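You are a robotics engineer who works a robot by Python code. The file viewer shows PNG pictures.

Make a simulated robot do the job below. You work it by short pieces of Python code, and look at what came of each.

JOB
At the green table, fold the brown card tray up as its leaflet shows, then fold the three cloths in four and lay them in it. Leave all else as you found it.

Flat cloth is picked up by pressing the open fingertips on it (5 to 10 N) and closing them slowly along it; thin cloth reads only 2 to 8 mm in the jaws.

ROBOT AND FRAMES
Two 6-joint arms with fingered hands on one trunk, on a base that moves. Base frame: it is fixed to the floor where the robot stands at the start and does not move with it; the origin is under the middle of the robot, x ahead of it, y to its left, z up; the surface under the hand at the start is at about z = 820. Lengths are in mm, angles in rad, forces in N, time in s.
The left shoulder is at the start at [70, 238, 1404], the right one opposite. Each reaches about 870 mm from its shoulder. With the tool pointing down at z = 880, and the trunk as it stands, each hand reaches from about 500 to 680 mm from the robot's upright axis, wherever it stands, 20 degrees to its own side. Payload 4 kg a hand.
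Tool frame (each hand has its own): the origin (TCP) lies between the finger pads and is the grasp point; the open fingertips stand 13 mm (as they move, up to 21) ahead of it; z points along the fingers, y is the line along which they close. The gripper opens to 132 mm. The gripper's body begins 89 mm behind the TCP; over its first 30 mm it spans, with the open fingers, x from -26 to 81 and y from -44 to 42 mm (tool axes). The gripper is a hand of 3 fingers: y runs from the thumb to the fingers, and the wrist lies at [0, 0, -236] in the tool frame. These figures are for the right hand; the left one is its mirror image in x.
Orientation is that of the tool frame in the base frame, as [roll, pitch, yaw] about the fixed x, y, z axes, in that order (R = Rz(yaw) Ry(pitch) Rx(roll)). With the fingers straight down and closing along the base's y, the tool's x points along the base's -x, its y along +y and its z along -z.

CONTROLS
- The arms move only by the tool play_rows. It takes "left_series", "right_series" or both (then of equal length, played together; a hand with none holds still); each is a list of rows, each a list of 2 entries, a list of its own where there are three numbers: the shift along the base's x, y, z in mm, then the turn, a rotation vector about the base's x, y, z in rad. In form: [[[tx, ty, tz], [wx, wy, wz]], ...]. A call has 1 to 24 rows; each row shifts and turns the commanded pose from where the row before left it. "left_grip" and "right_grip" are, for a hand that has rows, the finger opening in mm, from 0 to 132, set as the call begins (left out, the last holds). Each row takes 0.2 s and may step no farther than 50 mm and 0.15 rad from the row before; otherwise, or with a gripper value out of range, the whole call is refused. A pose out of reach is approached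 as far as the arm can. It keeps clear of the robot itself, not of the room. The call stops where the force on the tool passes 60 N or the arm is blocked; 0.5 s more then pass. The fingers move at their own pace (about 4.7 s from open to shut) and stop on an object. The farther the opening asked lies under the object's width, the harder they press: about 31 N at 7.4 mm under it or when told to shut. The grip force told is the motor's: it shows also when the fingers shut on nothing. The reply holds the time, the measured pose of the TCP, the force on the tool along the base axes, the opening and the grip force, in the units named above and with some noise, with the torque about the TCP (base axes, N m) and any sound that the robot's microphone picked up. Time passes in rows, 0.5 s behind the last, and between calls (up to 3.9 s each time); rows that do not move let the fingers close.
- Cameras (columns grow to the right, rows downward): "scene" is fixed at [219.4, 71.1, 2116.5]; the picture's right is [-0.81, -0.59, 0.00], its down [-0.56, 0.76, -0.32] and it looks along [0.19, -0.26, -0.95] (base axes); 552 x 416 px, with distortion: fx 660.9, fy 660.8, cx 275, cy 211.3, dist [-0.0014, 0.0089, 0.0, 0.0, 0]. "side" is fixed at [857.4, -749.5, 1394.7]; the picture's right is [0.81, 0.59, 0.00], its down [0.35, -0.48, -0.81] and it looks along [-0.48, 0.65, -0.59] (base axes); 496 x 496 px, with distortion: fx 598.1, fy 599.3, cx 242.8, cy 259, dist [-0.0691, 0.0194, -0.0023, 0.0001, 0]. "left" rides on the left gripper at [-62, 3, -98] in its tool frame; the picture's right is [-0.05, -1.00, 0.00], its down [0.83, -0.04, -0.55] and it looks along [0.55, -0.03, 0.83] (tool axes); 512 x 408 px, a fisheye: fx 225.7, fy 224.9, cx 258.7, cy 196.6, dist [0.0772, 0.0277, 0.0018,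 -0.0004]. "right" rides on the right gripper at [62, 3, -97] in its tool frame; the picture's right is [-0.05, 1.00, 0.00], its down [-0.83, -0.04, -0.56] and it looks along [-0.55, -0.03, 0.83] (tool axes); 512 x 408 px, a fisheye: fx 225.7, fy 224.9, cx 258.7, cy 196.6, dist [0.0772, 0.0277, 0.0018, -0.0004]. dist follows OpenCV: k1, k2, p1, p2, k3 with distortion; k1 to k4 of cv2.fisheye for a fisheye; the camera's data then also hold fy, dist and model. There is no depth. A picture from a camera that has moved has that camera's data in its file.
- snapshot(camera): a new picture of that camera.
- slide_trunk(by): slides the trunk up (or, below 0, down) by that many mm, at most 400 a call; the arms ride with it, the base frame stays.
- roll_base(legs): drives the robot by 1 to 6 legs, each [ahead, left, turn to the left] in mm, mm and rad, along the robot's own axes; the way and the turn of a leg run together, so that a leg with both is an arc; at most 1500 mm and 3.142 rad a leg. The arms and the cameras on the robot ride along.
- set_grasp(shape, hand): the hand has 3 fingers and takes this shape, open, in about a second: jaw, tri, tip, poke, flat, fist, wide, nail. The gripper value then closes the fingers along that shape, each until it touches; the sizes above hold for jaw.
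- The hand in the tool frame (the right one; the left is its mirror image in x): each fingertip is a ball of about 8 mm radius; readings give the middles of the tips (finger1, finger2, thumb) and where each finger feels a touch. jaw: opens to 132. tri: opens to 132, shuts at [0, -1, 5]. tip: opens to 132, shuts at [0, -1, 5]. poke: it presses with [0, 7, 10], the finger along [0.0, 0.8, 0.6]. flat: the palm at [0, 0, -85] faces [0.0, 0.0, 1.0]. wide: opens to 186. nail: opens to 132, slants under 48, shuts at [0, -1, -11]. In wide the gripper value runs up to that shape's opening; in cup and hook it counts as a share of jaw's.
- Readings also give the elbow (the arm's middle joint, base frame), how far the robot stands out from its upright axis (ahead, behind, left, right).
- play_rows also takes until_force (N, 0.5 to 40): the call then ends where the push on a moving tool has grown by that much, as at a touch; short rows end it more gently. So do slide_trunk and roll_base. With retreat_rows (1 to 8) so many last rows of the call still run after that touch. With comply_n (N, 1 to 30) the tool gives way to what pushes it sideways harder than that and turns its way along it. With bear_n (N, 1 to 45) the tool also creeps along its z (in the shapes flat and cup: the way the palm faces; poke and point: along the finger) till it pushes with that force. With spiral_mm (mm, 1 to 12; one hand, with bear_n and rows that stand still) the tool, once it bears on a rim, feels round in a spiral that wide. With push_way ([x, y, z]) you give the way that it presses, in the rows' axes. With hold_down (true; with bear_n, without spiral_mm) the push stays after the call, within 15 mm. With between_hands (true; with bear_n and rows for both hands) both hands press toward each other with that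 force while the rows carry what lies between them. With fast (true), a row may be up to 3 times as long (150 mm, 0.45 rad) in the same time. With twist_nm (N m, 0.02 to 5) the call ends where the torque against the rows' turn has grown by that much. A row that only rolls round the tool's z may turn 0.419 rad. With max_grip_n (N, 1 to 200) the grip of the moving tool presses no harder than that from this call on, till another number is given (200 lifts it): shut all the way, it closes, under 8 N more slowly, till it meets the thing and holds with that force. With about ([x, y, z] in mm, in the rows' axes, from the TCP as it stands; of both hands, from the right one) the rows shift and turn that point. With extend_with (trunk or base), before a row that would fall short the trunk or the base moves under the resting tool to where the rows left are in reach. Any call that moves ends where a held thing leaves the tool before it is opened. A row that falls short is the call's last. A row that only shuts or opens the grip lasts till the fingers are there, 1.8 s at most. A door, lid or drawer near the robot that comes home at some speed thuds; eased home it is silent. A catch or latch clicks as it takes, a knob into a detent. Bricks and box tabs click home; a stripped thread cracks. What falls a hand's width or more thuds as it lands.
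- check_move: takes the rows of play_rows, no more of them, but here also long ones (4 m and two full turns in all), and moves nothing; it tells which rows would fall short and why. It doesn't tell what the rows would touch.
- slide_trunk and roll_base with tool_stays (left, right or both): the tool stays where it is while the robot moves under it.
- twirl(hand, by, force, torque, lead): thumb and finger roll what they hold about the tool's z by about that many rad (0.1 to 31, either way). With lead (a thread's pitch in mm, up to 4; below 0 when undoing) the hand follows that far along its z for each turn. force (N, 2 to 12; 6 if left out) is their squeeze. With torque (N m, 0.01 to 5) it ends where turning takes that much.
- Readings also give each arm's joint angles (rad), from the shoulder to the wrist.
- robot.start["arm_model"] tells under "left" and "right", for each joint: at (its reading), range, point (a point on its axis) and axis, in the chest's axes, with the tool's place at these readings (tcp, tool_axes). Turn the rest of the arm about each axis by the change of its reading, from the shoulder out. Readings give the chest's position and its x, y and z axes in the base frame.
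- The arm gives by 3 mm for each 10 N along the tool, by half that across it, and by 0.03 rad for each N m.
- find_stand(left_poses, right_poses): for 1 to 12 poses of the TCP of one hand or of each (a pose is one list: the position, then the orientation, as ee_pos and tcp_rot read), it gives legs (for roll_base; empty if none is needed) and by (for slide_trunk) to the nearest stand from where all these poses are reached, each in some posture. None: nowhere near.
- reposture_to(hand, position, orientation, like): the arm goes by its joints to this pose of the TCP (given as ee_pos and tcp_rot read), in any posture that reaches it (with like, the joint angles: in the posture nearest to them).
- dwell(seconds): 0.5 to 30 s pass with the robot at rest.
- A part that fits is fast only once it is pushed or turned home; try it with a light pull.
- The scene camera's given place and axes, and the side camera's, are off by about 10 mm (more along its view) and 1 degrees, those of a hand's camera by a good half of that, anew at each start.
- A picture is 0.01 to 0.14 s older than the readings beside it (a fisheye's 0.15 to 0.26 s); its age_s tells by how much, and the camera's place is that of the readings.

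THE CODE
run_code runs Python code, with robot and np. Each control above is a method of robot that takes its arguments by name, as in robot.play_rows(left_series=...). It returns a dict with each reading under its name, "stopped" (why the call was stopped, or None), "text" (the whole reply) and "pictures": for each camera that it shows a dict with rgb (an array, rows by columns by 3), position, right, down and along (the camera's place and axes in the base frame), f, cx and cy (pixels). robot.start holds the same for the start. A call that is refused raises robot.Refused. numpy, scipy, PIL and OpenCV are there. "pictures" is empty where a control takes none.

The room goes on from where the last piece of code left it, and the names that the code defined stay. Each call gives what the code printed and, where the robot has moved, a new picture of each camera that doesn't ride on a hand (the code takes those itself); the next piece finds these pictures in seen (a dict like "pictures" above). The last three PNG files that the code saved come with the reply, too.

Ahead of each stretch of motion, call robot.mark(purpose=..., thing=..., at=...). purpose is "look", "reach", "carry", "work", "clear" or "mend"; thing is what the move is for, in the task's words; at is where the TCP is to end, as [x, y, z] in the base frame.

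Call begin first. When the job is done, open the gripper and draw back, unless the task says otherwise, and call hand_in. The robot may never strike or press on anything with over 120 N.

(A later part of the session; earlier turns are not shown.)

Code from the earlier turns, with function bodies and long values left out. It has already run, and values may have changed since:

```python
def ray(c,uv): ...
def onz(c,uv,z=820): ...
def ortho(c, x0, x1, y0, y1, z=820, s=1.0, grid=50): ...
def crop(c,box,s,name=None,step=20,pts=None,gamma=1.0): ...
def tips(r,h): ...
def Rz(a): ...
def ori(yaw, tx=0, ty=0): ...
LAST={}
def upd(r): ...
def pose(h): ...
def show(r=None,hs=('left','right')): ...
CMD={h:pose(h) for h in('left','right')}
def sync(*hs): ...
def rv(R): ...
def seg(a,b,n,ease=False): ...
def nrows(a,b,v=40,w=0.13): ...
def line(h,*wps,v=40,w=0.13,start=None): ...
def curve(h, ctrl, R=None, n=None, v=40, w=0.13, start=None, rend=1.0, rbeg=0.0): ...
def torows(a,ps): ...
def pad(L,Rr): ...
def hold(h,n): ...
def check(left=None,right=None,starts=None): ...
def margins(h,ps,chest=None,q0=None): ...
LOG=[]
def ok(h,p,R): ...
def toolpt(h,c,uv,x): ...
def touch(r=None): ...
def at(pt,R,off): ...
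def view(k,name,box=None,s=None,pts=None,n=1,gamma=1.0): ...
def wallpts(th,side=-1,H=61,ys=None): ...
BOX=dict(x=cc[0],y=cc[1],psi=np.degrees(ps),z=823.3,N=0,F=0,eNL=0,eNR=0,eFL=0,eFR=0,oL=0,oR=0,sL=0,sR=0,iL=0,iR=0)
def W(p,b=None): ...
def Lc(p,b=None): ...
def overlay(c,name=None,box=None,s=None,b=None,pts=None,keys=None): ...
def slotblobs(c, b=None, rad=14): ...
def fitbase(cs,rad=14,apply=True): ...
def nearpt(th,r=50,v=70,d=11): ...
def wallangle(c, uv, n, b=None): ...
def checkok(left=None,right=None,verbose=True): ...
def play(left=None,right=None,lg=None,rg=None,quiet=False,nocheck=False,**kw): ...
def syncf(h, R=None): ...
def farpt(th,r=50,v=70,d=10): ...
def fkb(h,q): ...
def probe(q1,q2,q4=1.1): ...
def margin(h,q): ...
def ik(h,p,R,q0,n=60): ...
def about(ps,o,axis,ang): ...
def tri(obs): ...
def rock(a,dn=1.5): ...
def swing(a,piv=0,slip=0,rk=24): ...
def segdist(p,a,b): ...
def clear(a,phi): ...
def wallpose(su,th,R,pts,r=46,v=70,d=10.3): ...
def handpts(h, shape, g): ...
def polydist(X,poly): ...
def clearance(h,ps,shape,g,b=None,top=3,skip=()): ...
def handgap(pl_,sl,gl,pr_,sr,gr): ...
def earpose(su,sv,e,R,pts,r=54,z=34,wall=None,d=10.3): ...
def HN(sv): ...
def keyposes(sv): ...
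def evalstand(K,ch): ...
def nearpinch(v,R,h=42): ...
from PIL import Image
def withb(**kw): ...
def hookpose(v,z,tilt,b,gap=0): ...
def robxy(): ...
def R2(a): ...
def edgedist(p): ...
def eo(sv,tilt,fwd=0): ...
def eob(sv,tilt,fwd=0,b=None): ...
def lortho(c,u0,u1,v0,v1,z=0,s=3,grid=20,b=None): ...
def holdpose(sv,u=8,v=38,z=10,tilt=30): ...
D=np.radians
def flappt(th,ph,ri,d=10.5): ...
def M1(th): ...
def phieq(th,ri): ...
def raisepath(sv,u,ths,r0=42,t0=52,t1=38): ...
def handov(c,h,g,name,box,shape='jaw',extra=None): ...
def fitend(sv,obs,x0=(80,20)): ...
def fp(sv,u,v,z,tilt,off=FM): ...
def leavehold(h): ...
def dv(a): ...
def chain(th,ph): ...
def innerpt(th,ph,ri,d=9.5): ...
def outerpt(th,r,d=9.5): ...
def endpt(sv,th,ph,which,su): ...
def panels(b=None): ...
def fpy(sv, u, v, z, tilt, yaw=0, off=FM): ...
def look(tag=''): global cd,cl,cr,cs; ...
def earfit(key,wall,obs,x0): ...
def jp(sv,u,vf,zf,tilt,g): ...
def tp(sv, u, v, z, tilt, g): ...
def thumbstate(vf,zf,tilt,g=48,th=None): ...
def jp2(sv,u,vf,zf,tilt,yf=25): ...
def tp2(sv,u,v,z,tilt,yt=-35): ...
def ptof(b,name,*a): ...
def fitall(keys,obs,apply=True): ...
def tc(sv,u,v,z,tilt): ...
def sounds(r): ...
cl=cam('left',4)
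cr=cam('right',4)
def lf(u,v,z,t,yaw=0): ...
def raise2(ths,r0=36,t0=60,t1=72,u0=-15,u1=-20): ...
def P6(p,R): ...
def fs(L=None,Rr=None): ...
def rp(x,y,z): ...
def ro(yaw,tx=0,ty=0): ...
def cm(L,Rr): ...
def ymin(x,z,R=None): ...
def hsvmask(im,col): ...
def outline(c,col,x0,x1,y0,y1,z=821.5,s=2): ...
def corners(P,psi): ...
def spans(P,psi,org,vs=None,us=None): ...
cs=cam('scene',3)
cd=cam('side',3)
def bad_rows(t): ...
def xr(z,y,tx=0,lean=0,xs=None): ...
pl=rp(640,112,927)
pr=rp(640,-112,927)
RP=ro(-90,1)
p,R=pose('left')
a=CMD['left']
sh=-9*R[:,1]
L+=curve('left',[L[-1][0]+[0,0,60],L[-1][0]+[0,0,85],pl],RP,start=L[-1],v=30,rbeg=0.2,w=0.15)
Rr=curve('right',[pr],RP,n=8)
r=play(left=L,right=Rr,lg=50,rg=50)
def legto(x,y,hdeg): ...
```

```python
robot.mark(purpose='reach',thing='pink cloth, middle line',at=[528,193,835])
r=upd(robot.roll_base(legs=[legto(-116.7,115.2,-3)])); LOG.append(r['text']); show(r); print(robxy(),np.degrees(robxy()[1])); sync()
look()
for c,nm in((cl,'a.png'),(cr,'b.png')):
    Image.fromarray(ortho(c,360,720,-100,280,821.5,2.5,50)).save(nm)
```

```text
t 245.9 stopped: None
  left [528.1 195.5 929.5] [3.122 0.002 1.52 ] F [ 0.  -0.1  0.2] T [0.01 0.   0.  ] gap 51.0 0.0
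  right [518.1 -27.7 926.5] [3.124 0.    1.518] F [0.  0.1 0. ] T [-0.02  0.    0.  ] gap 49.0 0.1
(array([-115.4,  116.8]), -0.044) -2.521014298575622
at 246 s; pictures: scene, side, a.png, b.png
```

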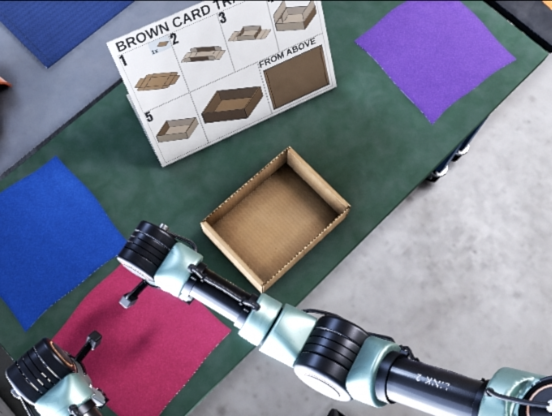

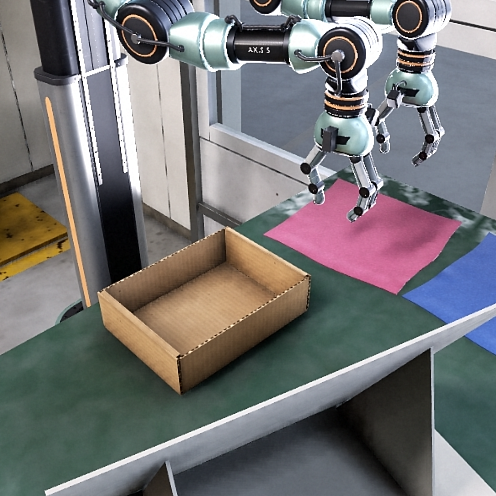

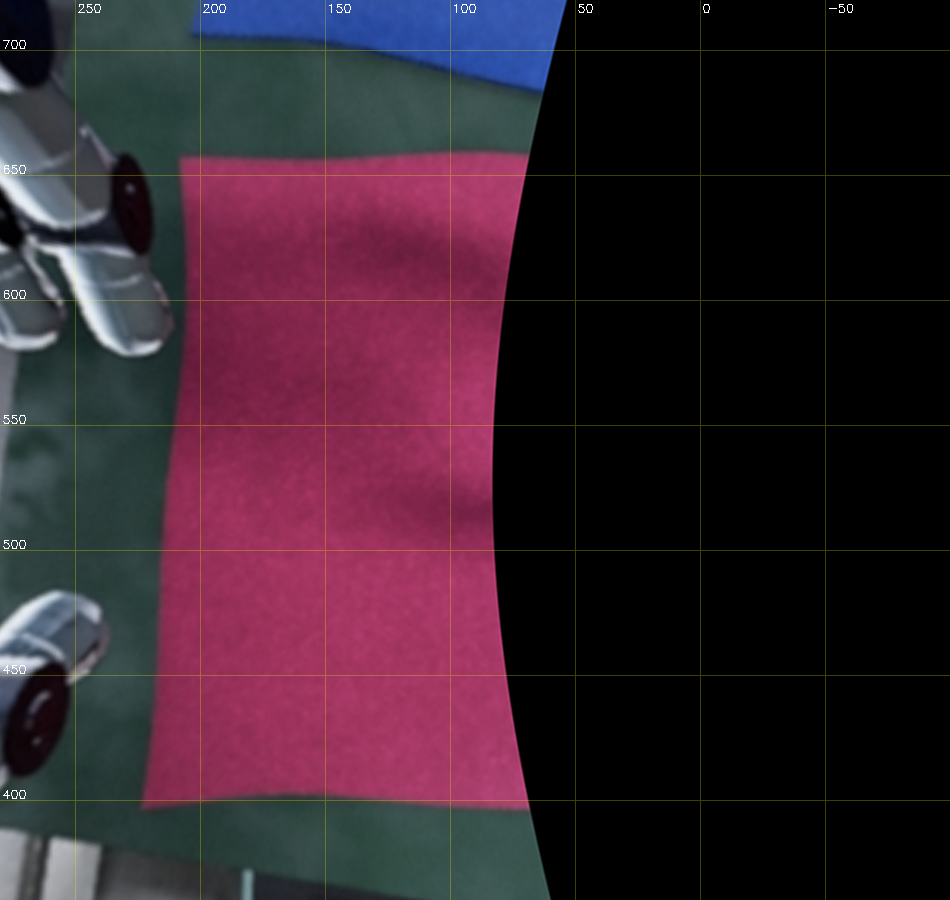

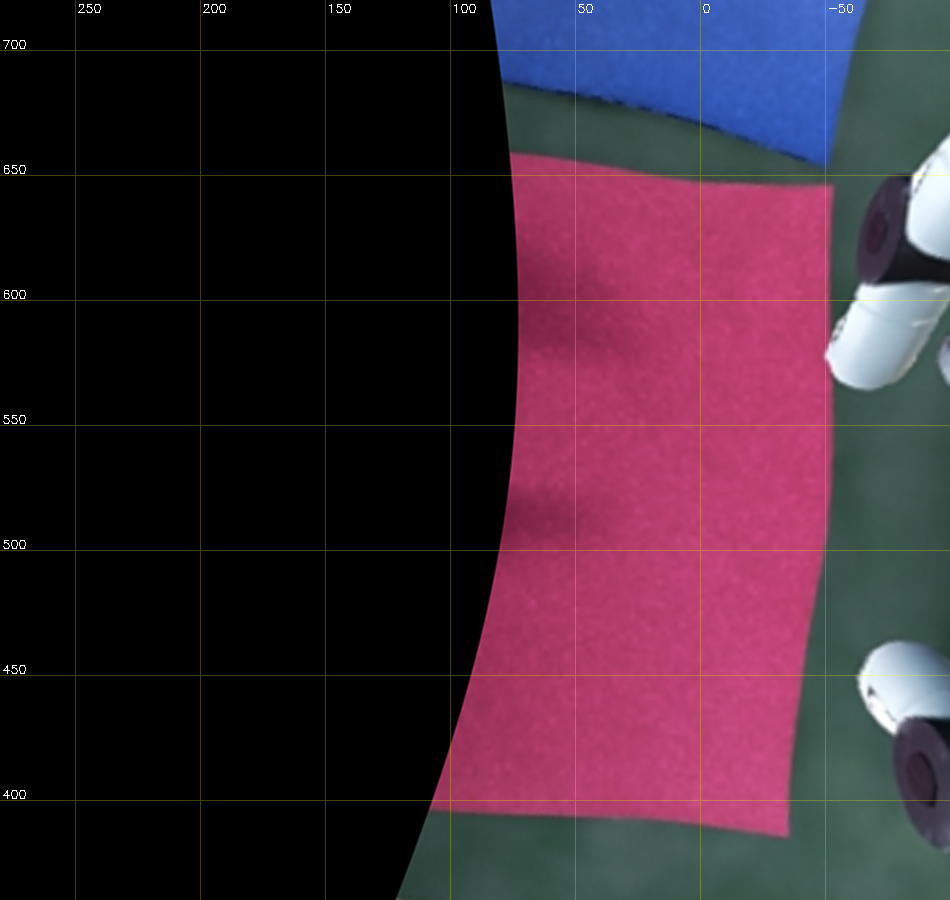

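```python
r=upd(robot.slide_trunk(by=-78)); LOG.append(r['text']); show(r); print(LAST['chest position']); sync()
RC=Rz(D(-2.9))@ori(-90,1.1,0)
pl=np.array([527.3,191.5,837]); pr=np.array([516,-30,837.])
# finger/thumb centre lies 0.5 mm to the thumb side of the TCP
L=line('left',(pl,RC),v=8); Rr=line('right',(pr,RC),v=8)
L,Rr,n=pad(L,Rr)
r=play(left=L,right=Rr)
r=play(left=hold('left',3),right=hold('right',3),bear_n=7)
print(tips(LAST,'left'),tips(LAST,'right'))
```

```text
t 247.4 stopped: None
  left [528.3 194.6 852.9] [3.122 0.    1.52 ] F [-0.1 -0.6  0.4] T [ 0.09 -0.02  0.  ] gap 51.0 0.0
  right [517.9 -28.4 849.6] [ 3.122 -0.002  1.518] F [0.1 0.4 0.1] T [-0.08  0.01  0.  ] gap 49.0 0.1
[-112.1, 116.6, 1266.4]
t 248.3 stopped: None
  left [526.6 191.6 835.6] [3.124 0.    1.52 ] F [0.1 0.  0.5] T [0.   0.01 0.  ] gap 51.0 0.0
  right [516.1 -30.9 836. ] [3.124 0.    1.517] F [-0.1  0.1  0.4] T [-0.02  0.01  0.  ] gap 49.1 0.1
  > left joints allow a turn about the tool's z of: [3.142, -2.793]
  > right joints allow a turn about the tool's z of: [2.793, -3.142]
t 249.2 stopped: None
  left [527.  191.4 834.7] [3.124 0.    1.52 ] F [-0.9 -0.4  8.2] T [ 0.07  0.24 -0.01] gap 50.3 0.0
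  right [515.8 -30.8 835.2] [3.126 0.    1.519] F [-0.3 -0.7  6.6] T [-0.05  0.16  0.03] gap 49.4 0.0
  > left joints allow a turn about the tool's z of: [3.142, -2.793]
  > right joints allow a turn about the tool's z of: [2.793, -3.142]
[[559.221 177.546 830.278]
 [561.172 202.279 830.69 ]
 [492.725 193.343 830.395]] [[548.746 -20.492 831.104]
 [547.828 -44.376 829.809]
 [482.689 -29.484 830.783]]
at 249 s; pictures: scene, side
```

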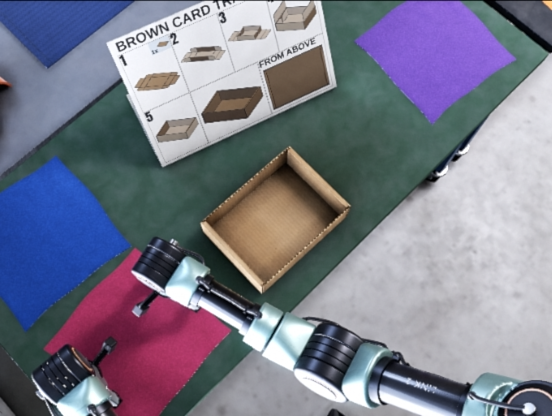

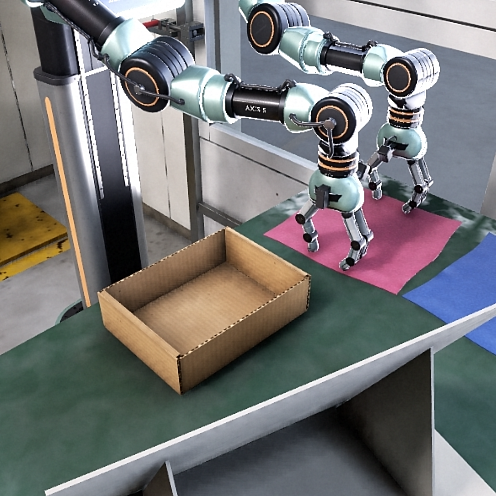

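```python
print(r['text'])
robot.mark(purpose='work',thing='pink cloth: pinch it up along its middle line',at=[527,191,835])
RC=Rz(D(-2.9))@ori(-90,0.1,0)
r=play(left=[(CMD['left'][0],RC)]*3,right=[(CMD['right'][0],RC)]*3,bear_n=8)
print(tips(LAST,'left'),tips(LAST,'right'))
```

```text
time_s: 249.2
left_ee_pos: [527.0, 191.4, 834.7]
left_tcp_rot: [3.124, 0.0, 1.52]
left_contact_force: [-0.9, -0.4, 8.2]
left_mean force: [-0.1, 0.19, 4.16]
left_ft_torque: [0.07, 0.24, -0.01]
left_finger_gap: 50.3
left_finger_force: 0.0
left_shape: jaw
left_fingertips: [[-12.2, 32.8, 5.0], [12.6, 33.5, 4.6], [0.2, -34.4, 3.7]]
left_joint angles: [0.834, -0.234, 0.0, 0.794, -0.159, -1.621, 0.162]
left_elbow: [212.0, 264.0, 1080.0]
right_ee_pos: [515.8, -30.8, 835.2]
right_tcp_rot: [3.126, 0.0, 1.519]
right_contact_force: [-0.3, -0.7, 6.6]
right_mean force: [-0.2, -0.56, 4.72]
right_ft_torque: [-0.05, 0.16, 0.03]
right_finger_gap: 49.4
right_finger_force: 0.0
right_shape: jaw
right_fingertips: [[12.0, 32.3, 4.6], [-11.9, 32.6, 5.9], [-0.4, -33.2, 3.9]]
right_joint angles: [0.827, -0.22, 0.0, 0.812, -0.152, -1.632, 0.154]
right_elbow: [195.0, -67.0, 1078.0]
left joints allow a turn about the tool's z of: [3.142, -2.793]
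right joints allow a turn about the tool's z of: [2.793, -3.142]
trunk travel left (down, up): [-713.0, 227.0]
robot x, y, heading: [-115.4, 116.8, -0.044]
stands out: [700.0, 260.0, 300.0, 300.0]
chest position: [-114.3, 116.5, 1266.7]
chest axes: [[0.9987, -0.0503, -0.0016], [0.0503, 0.9987, 0.0002], [0.0016, -0.0002, 1.0]]
t 250.3 stopped: None
  left [527.2 191.3 834.7] [ 3.133 -0.002  1.52 ] F [-1.1  0.1  7.6] T [ 0.06 -0.06 -0.01] gap 49.4 0.1
  right [516.1 -30.7 834.9] [ 3.136 -0.002  1.518] F [-0.3 -1.1  7.2] T [-0.06  0.06  0.01] gap 50.1 0.0
  > left joints allow a turn about the tool's z of: [3.142, -2.793]
  > right joints allow a turn about the tool's z of: [2.793, -3.142]
[[559.38  177.458 829.958]
 [559.979 200.959 829.499]
 [492.888 193.253 830.705]] [[549.014 -20.414 830.505]
 [548.35  -44.411 829.86 ]
 [482.948 -29.34  830.814]]
at 250 s; pictures: scene, side
```

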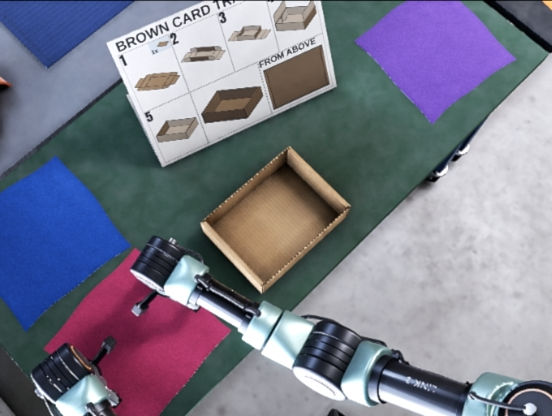

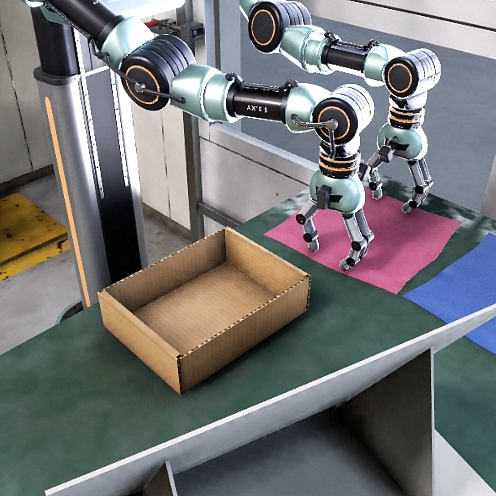

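```python
r=play(left=hold('left',11),right=hold('right',11),lg=0,rg=0,bear_n=8,max_grip_n=15)
print(LAST['left_fingertips'],LAST['right_fingertips'])
look()
crop(cd,(250,130,496,330),4,'a.png'); crop(cl,(60,0,460,360),2.5,'b.png'); crop(cr,(60,0,460,360),2.5,'c.png')
```

```text
t 255.6 stopped: None
  left [528.  190.8 834.1] [3.133 0.002 1.518] F [-0.8 -0.9  9. ] T [ 0.    0.01 -0.02] gap 2.1 14.8
  right [516.8 -29.6 835. ] [3.135 0.    1.517] F [1.  1.4 7.1] T [-0.04  0.01  0.01] gap 1.5 14.8
  > left joints allow a turn about the tool's z of: [3.142, -2.793]
  > right joints allow a turn about the tool's z of: [2.793, -3.142]
[[-11.9, 4.1, 4.2], [12.0, 8.0, 4.0], [-0.7, -8.0, 3.4]] [[11.7, 4.1, 4.4], [-12.4, 3.9, 5.4], [-0.2, -10.8, 3.5]]
at 256 s; pictures: scene, side, a.png, b.png, c.png
```

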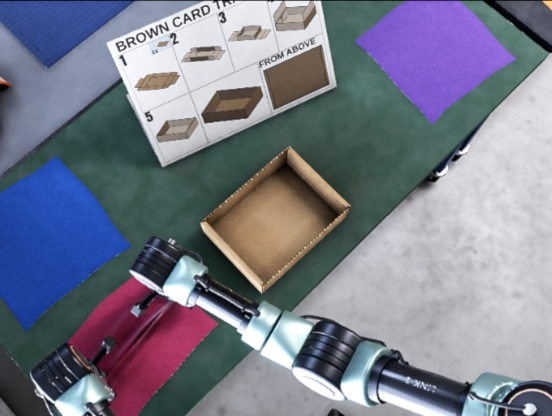

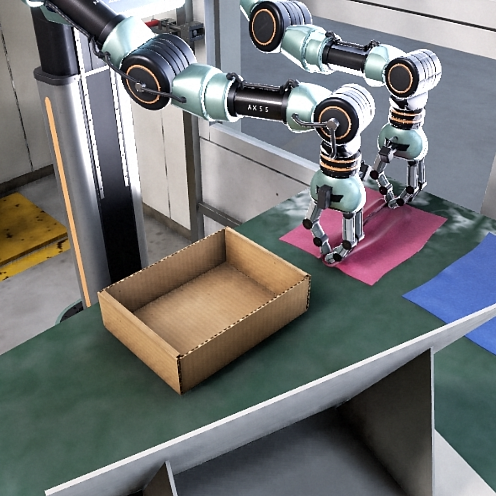

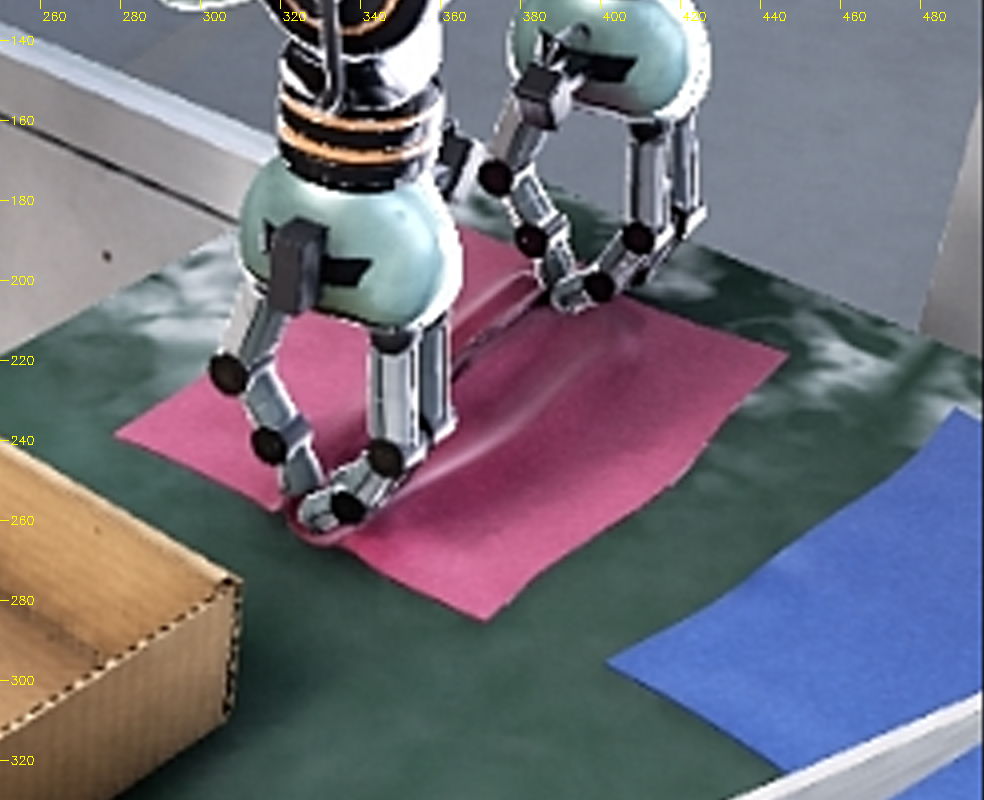

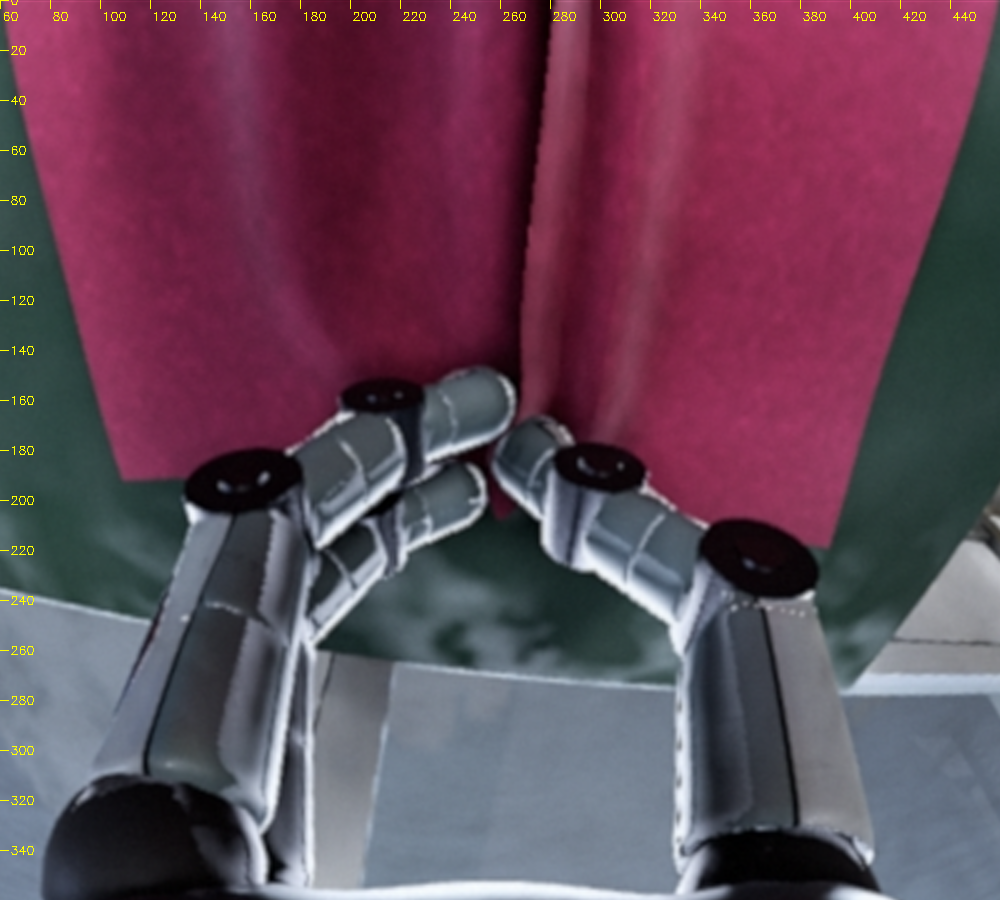

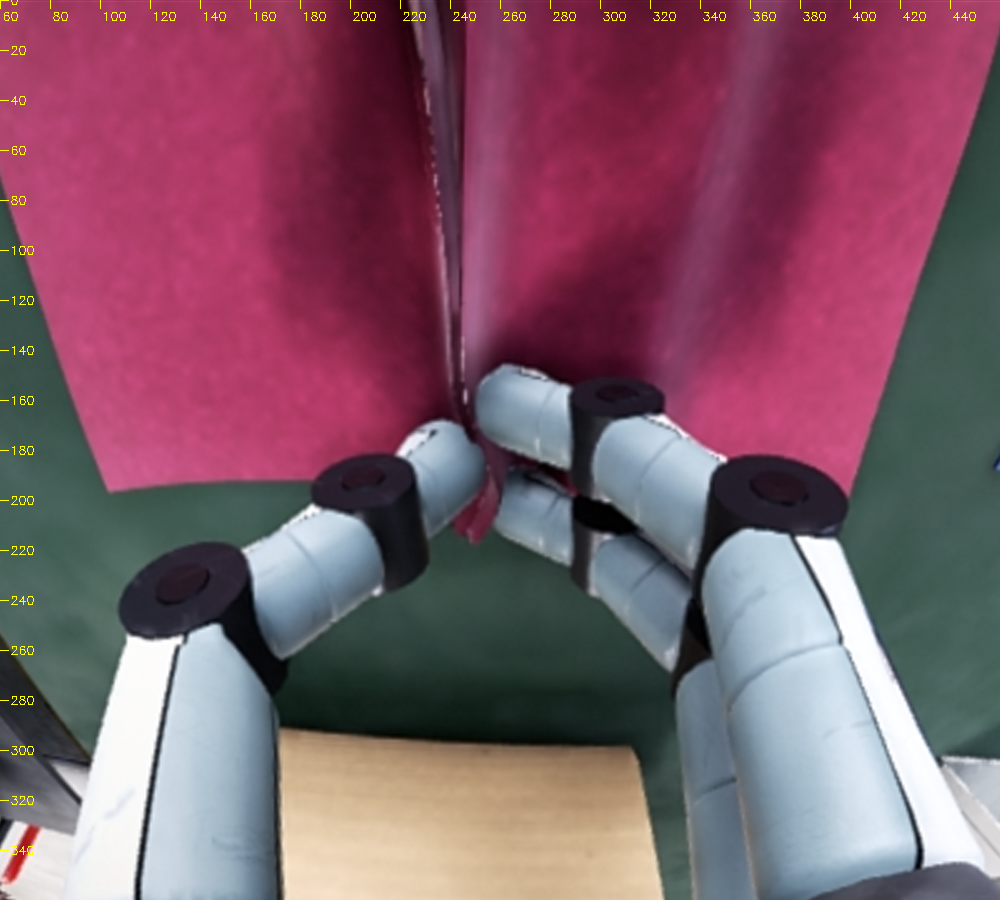

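```python
ims=[ortho(c,360,720,-100,280,821.5,1.6,50) for c in (cl,cr,cd,cs)]
Image.fromarray(np.vstack([np.hstack(ims[:2]),np.hstack(ims[2:])])).save('a.png')
crop(cd,(300,220,380,290),12,'b.png',step=10)
crop(cr,(200,120,300,240),8,'c.png',step=10,gamma=0.7)
```

```text
at 256 s; pictures: a.png, b.png, c.png
```

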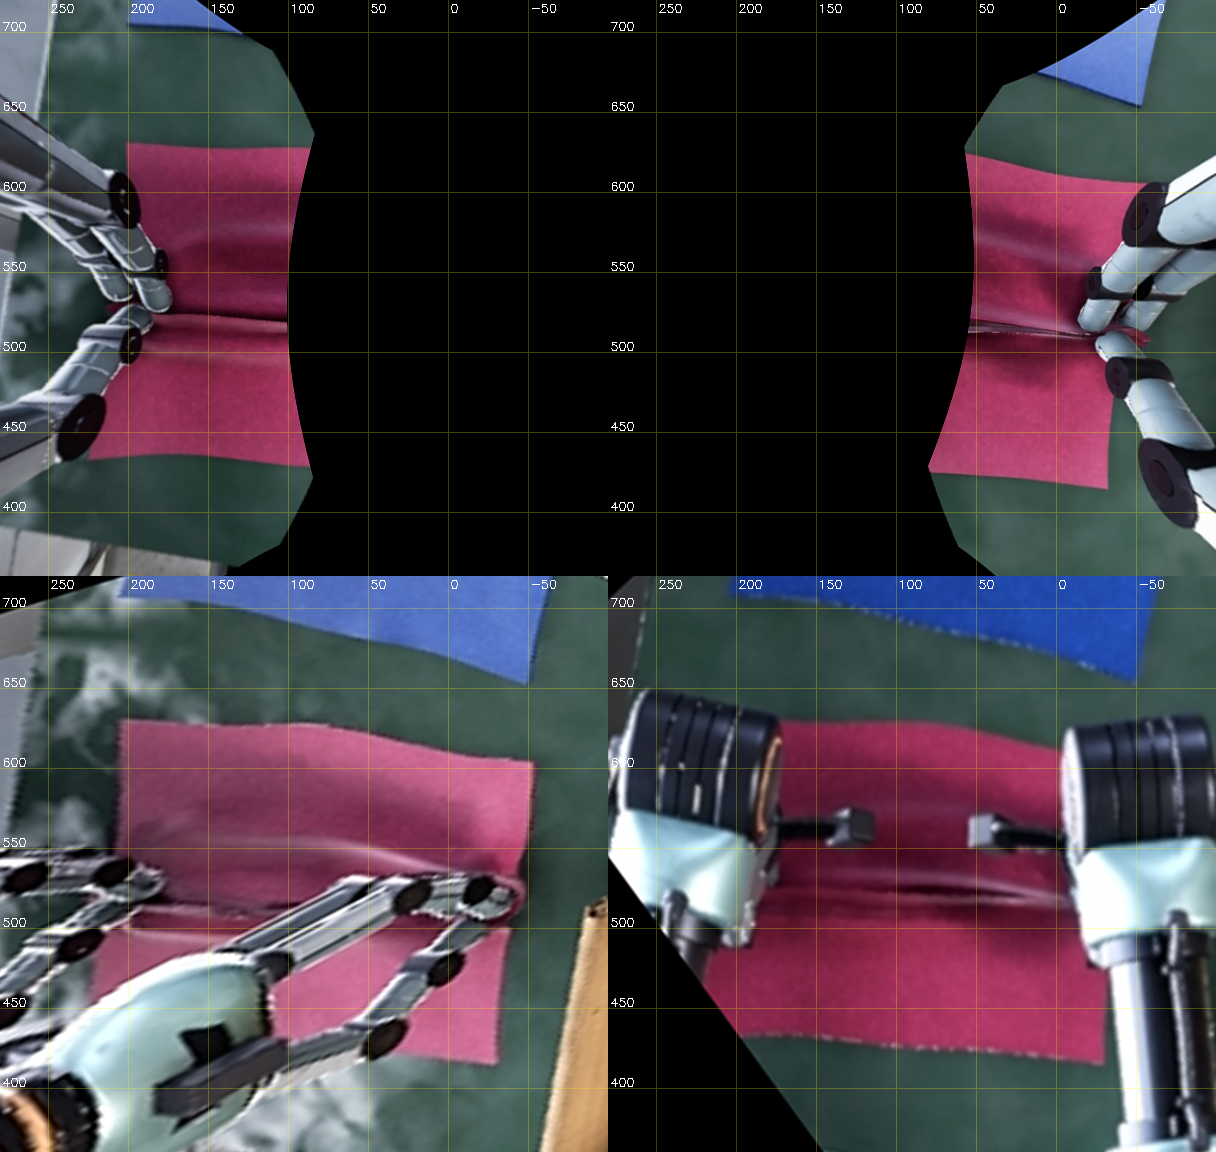

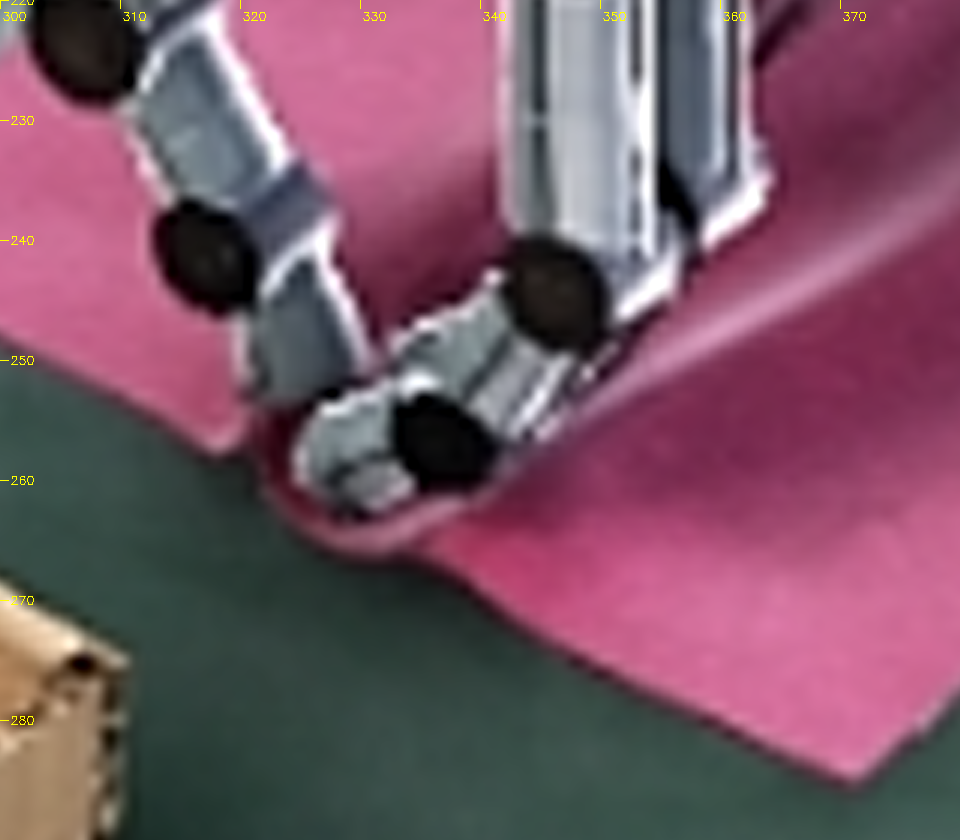

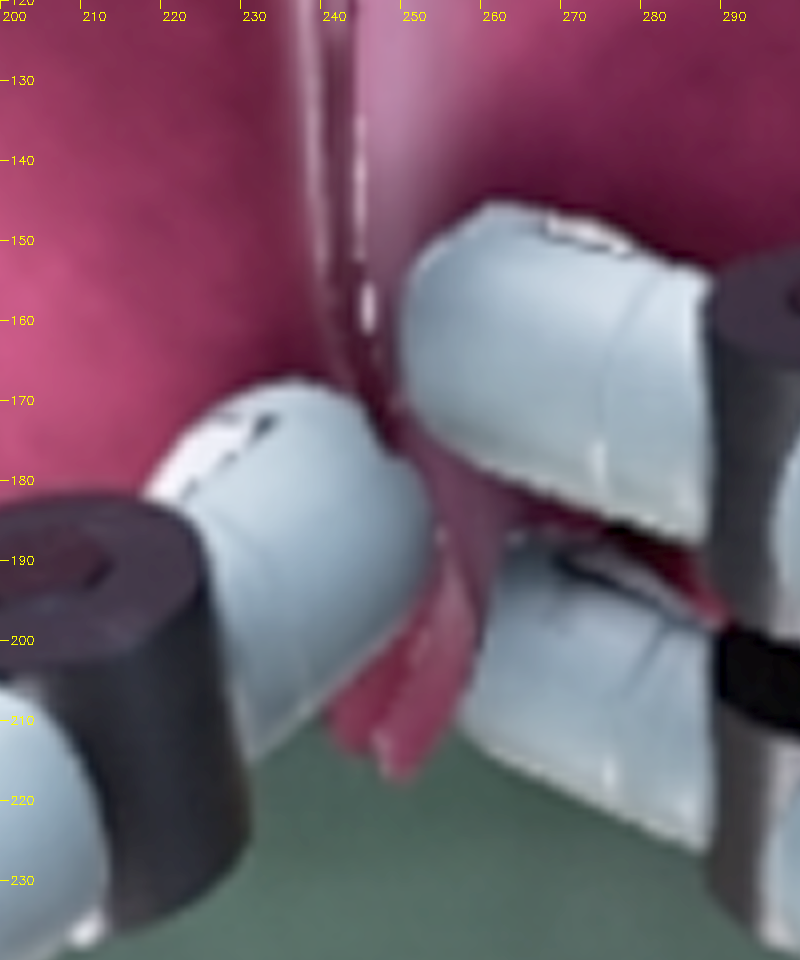

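```python
for h in('left','right'):
    p,R=pose(h); CMD[h]=(p-np.array([0,0,4.]),RC)
PS=D(-2.9); U=np.array([np.cos(PS),np.sin(PS),0]); V=np.array([-np.sin(PS),np.cos(PS),0]); Z=np.array([0,0,1.])
P0={h:pose(h)[0].copy() for h in('left','right')}
RT=Rz(PS)@ori(-90,19,0)
rows={}
for h in('left','right'):
    p=P0[h]
    rows[h]=curve(h,[p+Z*60+U*5,p+Z*120+U*50,p+Z*120+U*108],RT,n=12,rbeg=0.15)
robot.mark(purpose='work',thing='pink cloth: first fold, lift the middle line',at=[float(v) for v in rows['left'][-1][0]])
r=play(left=rows['left'],right=rows['right'])
print(LAST['left_fingertips'],LAST['right_fingertips'],LAST['chest position'])
look()
crop(cd,(250,70,496,310),4,'a.png'); crop(cl,(60,0,460,360),2,'b.png'); crop(cr,(60,0,460,360),2,'c.png')
```

```text
t 258.6 stopped: None
  left [635.  185.7 953.1] [2.81  0.002 1.517] F [-0.5 -1.4  0.1] T [ 0.   -0.04 -0.01] gap 1.3 14.3
  right [624.4 -35.7 953.4] [2.812 0.    1.515] F [-0.2  1.3  0. ] T [-0.01 -0.05  0.  ] gap 0.8 14.2
  > left joints allow a turn about the tool's z of: [3.142, -2.793]
  > right joints allow a turn about the tool's z of: [2.793, -3.142]
[[-12.7, 3.9, 4.3], [12.0, 7.0, 2.8], [0.2, -6.6, 2.4]] [[11.7, 4.1, 4.4], [-12.4, 3.9, 5.4], [0.7, -10.4, 2.8]] [-111.5, 116.5, 1266.4]
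at 260 s; pictures: scene, side, a.png, b.png, c.png
```

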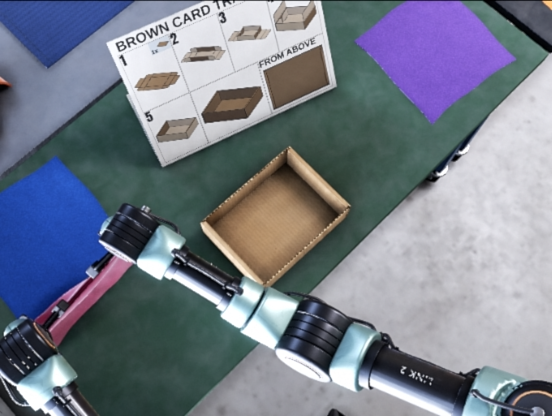

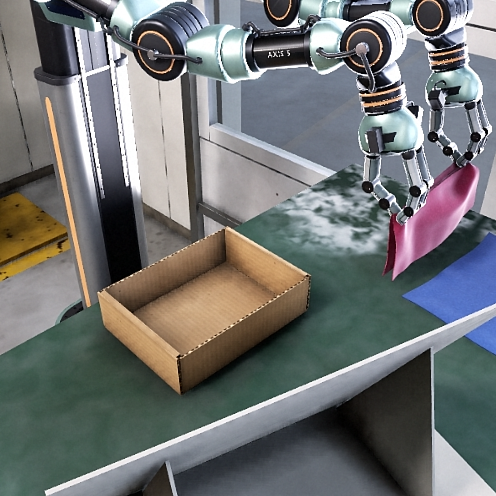

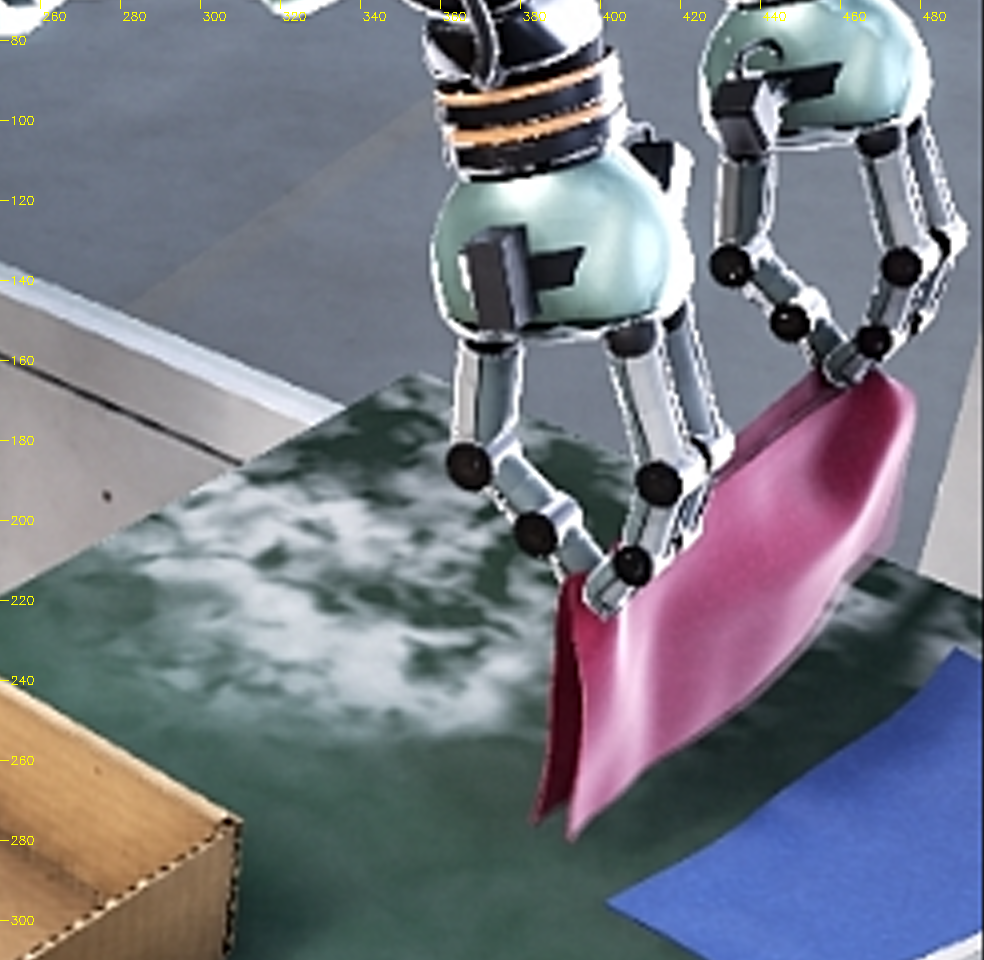

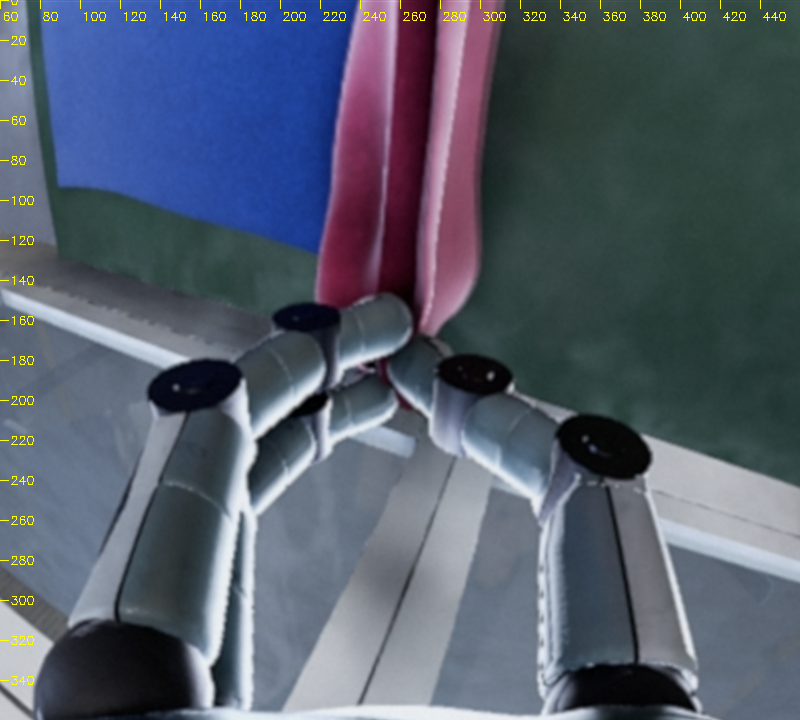

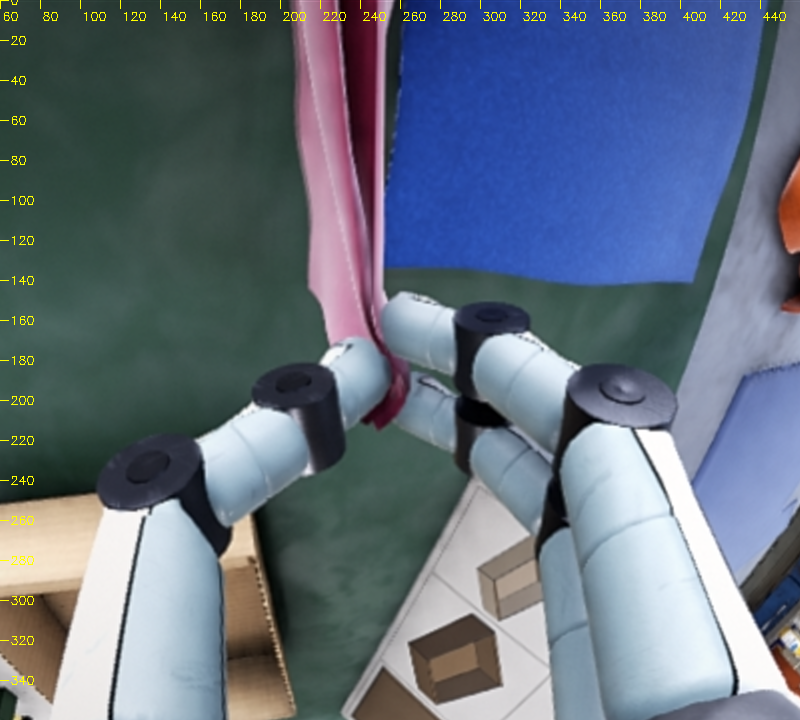

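```python
def onplane(c,uv,p0,n):
    d=ray(c,uv); o=np.array(c['position']); d=np.asarray(d[1] if isinstance(d,tuple) else d).ravel()
    return o+d*((np.asarray(p0)-o)@n)/(d@n)
pr=pose('right')[0]
for uv in [(383.5,276),(392.5,280),(394,213),(391,215)]:
    print(uv,np.round(onplane(cd,uv,pr-V*20,V)))
for uv in [(412,260),(430,251),(448,237),(462,215),(472,203)]:
    print(uv,np.round(onplane(cd,uv,pr+U*8,U)))
crop(cd,(370,150,496,290),8,'a.png',step=10); crop(cs,(20,230,160,370),7,'b.png',step=10)
```

```text
(383.5, 276) [622. -56. 849.]
(392.5, 280) [637. -56. 849.]
(394, 213) [622. -56. 961.]
(391, 215) [618. -55. 956.]
(412, 260) [636.  25. 837.]
(430, 251) [639. 104. 810.]
(448, 237) [644. 188. 795.]
(462, 215) [646. 242. 816.]
(472, 203) [649. 289. 820.]
at 260 s; pictures: a.png, b.png
```

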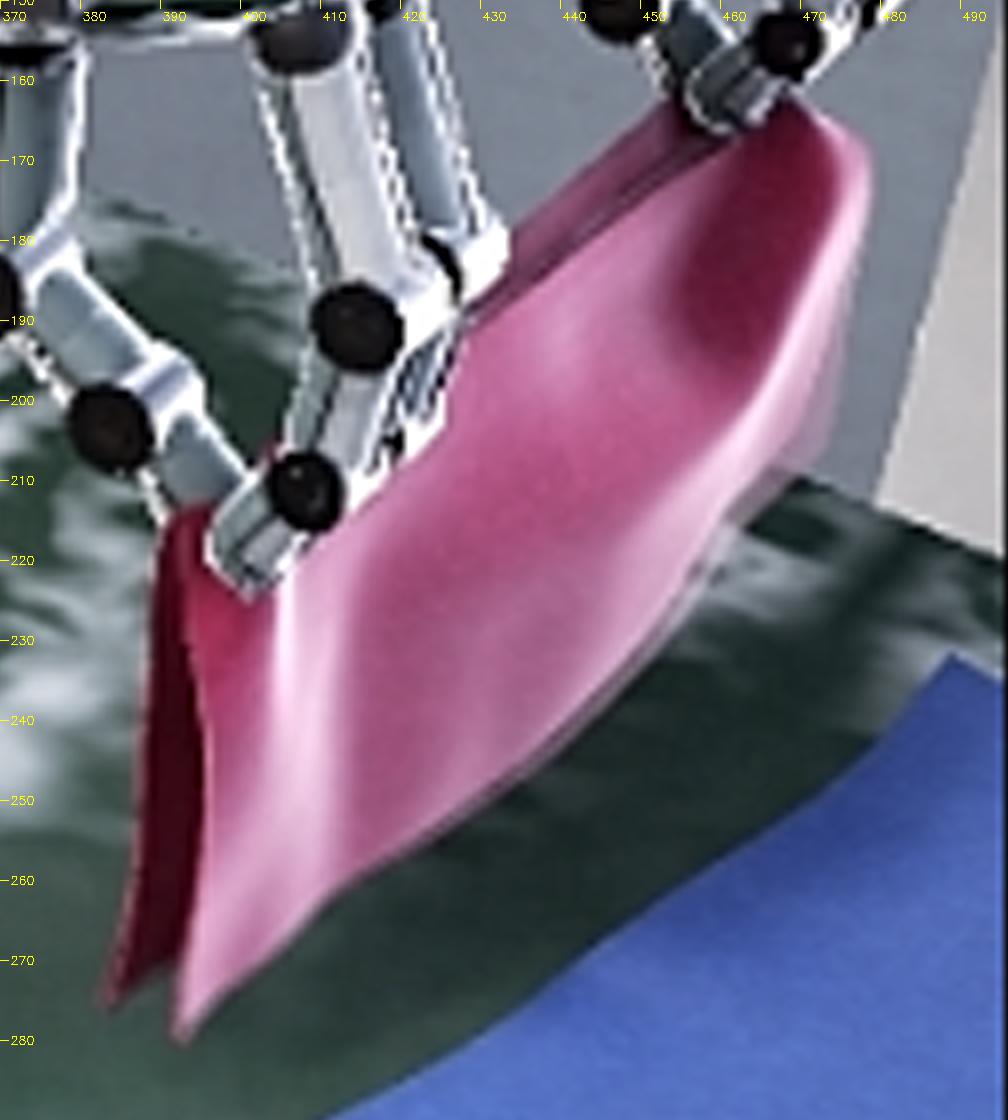

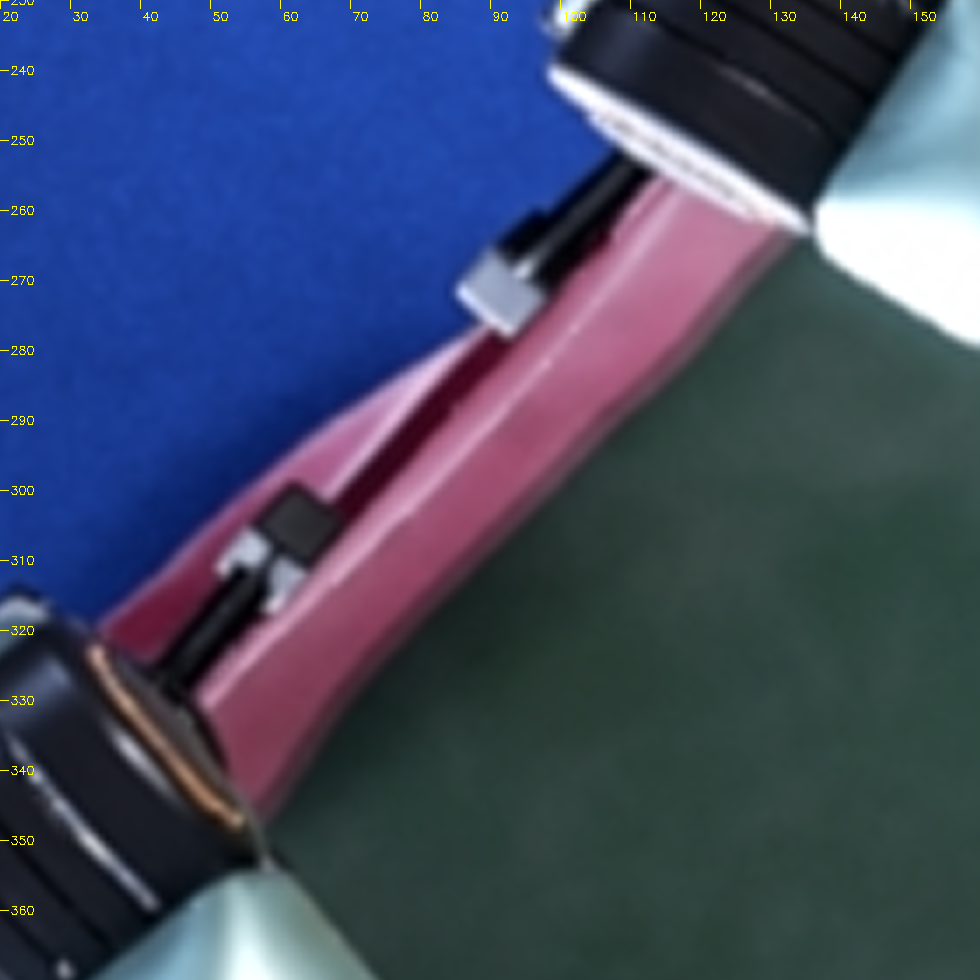

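```python
rows={}
for h,sg in(('left',1),('right',-1)):
    p=CMD[h][0]; e=p-U*128-V*sg*1.0; e[2]=846
    RE=Rz(PS)@ori(-90,4,-sg*8)
    rows[h]=curve(h,[p-Z*25,p-U*45-Z*42,e],RE,n=14,rbeg=0.1)
print([np.round([(q[0]-CMD['left'][0])@U,q[0][2]]) for q in rows['left']])
robot.mark(purpose='work',thing='pink cloth: first fold, lay it down doubled',at=[float(v) for v in rows['left'][-1][0]])
r=play(left=rows['left'],right=rows['right'])
look()
crop(cd,(250,110,496,310),4,'a.png'); crop(cl,(60,0,460,360),2,'b.png'); crop(cr,(60,0,460,360),2,'c.png')
```

```text
[array([ -3., 943.]), array([-11., 933.]), array([-20., 925.]), array([-30., 918.]), array([-40., 911.]), array([-50., 904.]), array([-60., 897.]), array([-70., 890.]), array([-79., 883.]), array([-89., 876.]), array([-99., 868.]), array([-109.,  861.]), array([-118.,  854.]), array([-128.,  846.])]
t 263.1 stopped: None
  left [506.9 191.9 846.2] [3.072 0.14  1.517] F [-0.1 -0.4  1.5] T [ 0.02  0.   -0.01] gap 1.3 14.8
  right [494.9 -28.3 844.9] [ 3.074 -0.141  1.518] F [-0.1  0.4  0.2] T [-0.03 -0.02 -0.01] gap 0.8 14.7
  > left joints allow a turn about the tool's z of: [2.967, -2.793]
  > right joints allow a turn about the tool's z of: [2.793, -2.967]
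at 263 s; pictures: scene, side, a.png, b.png, c.png
```

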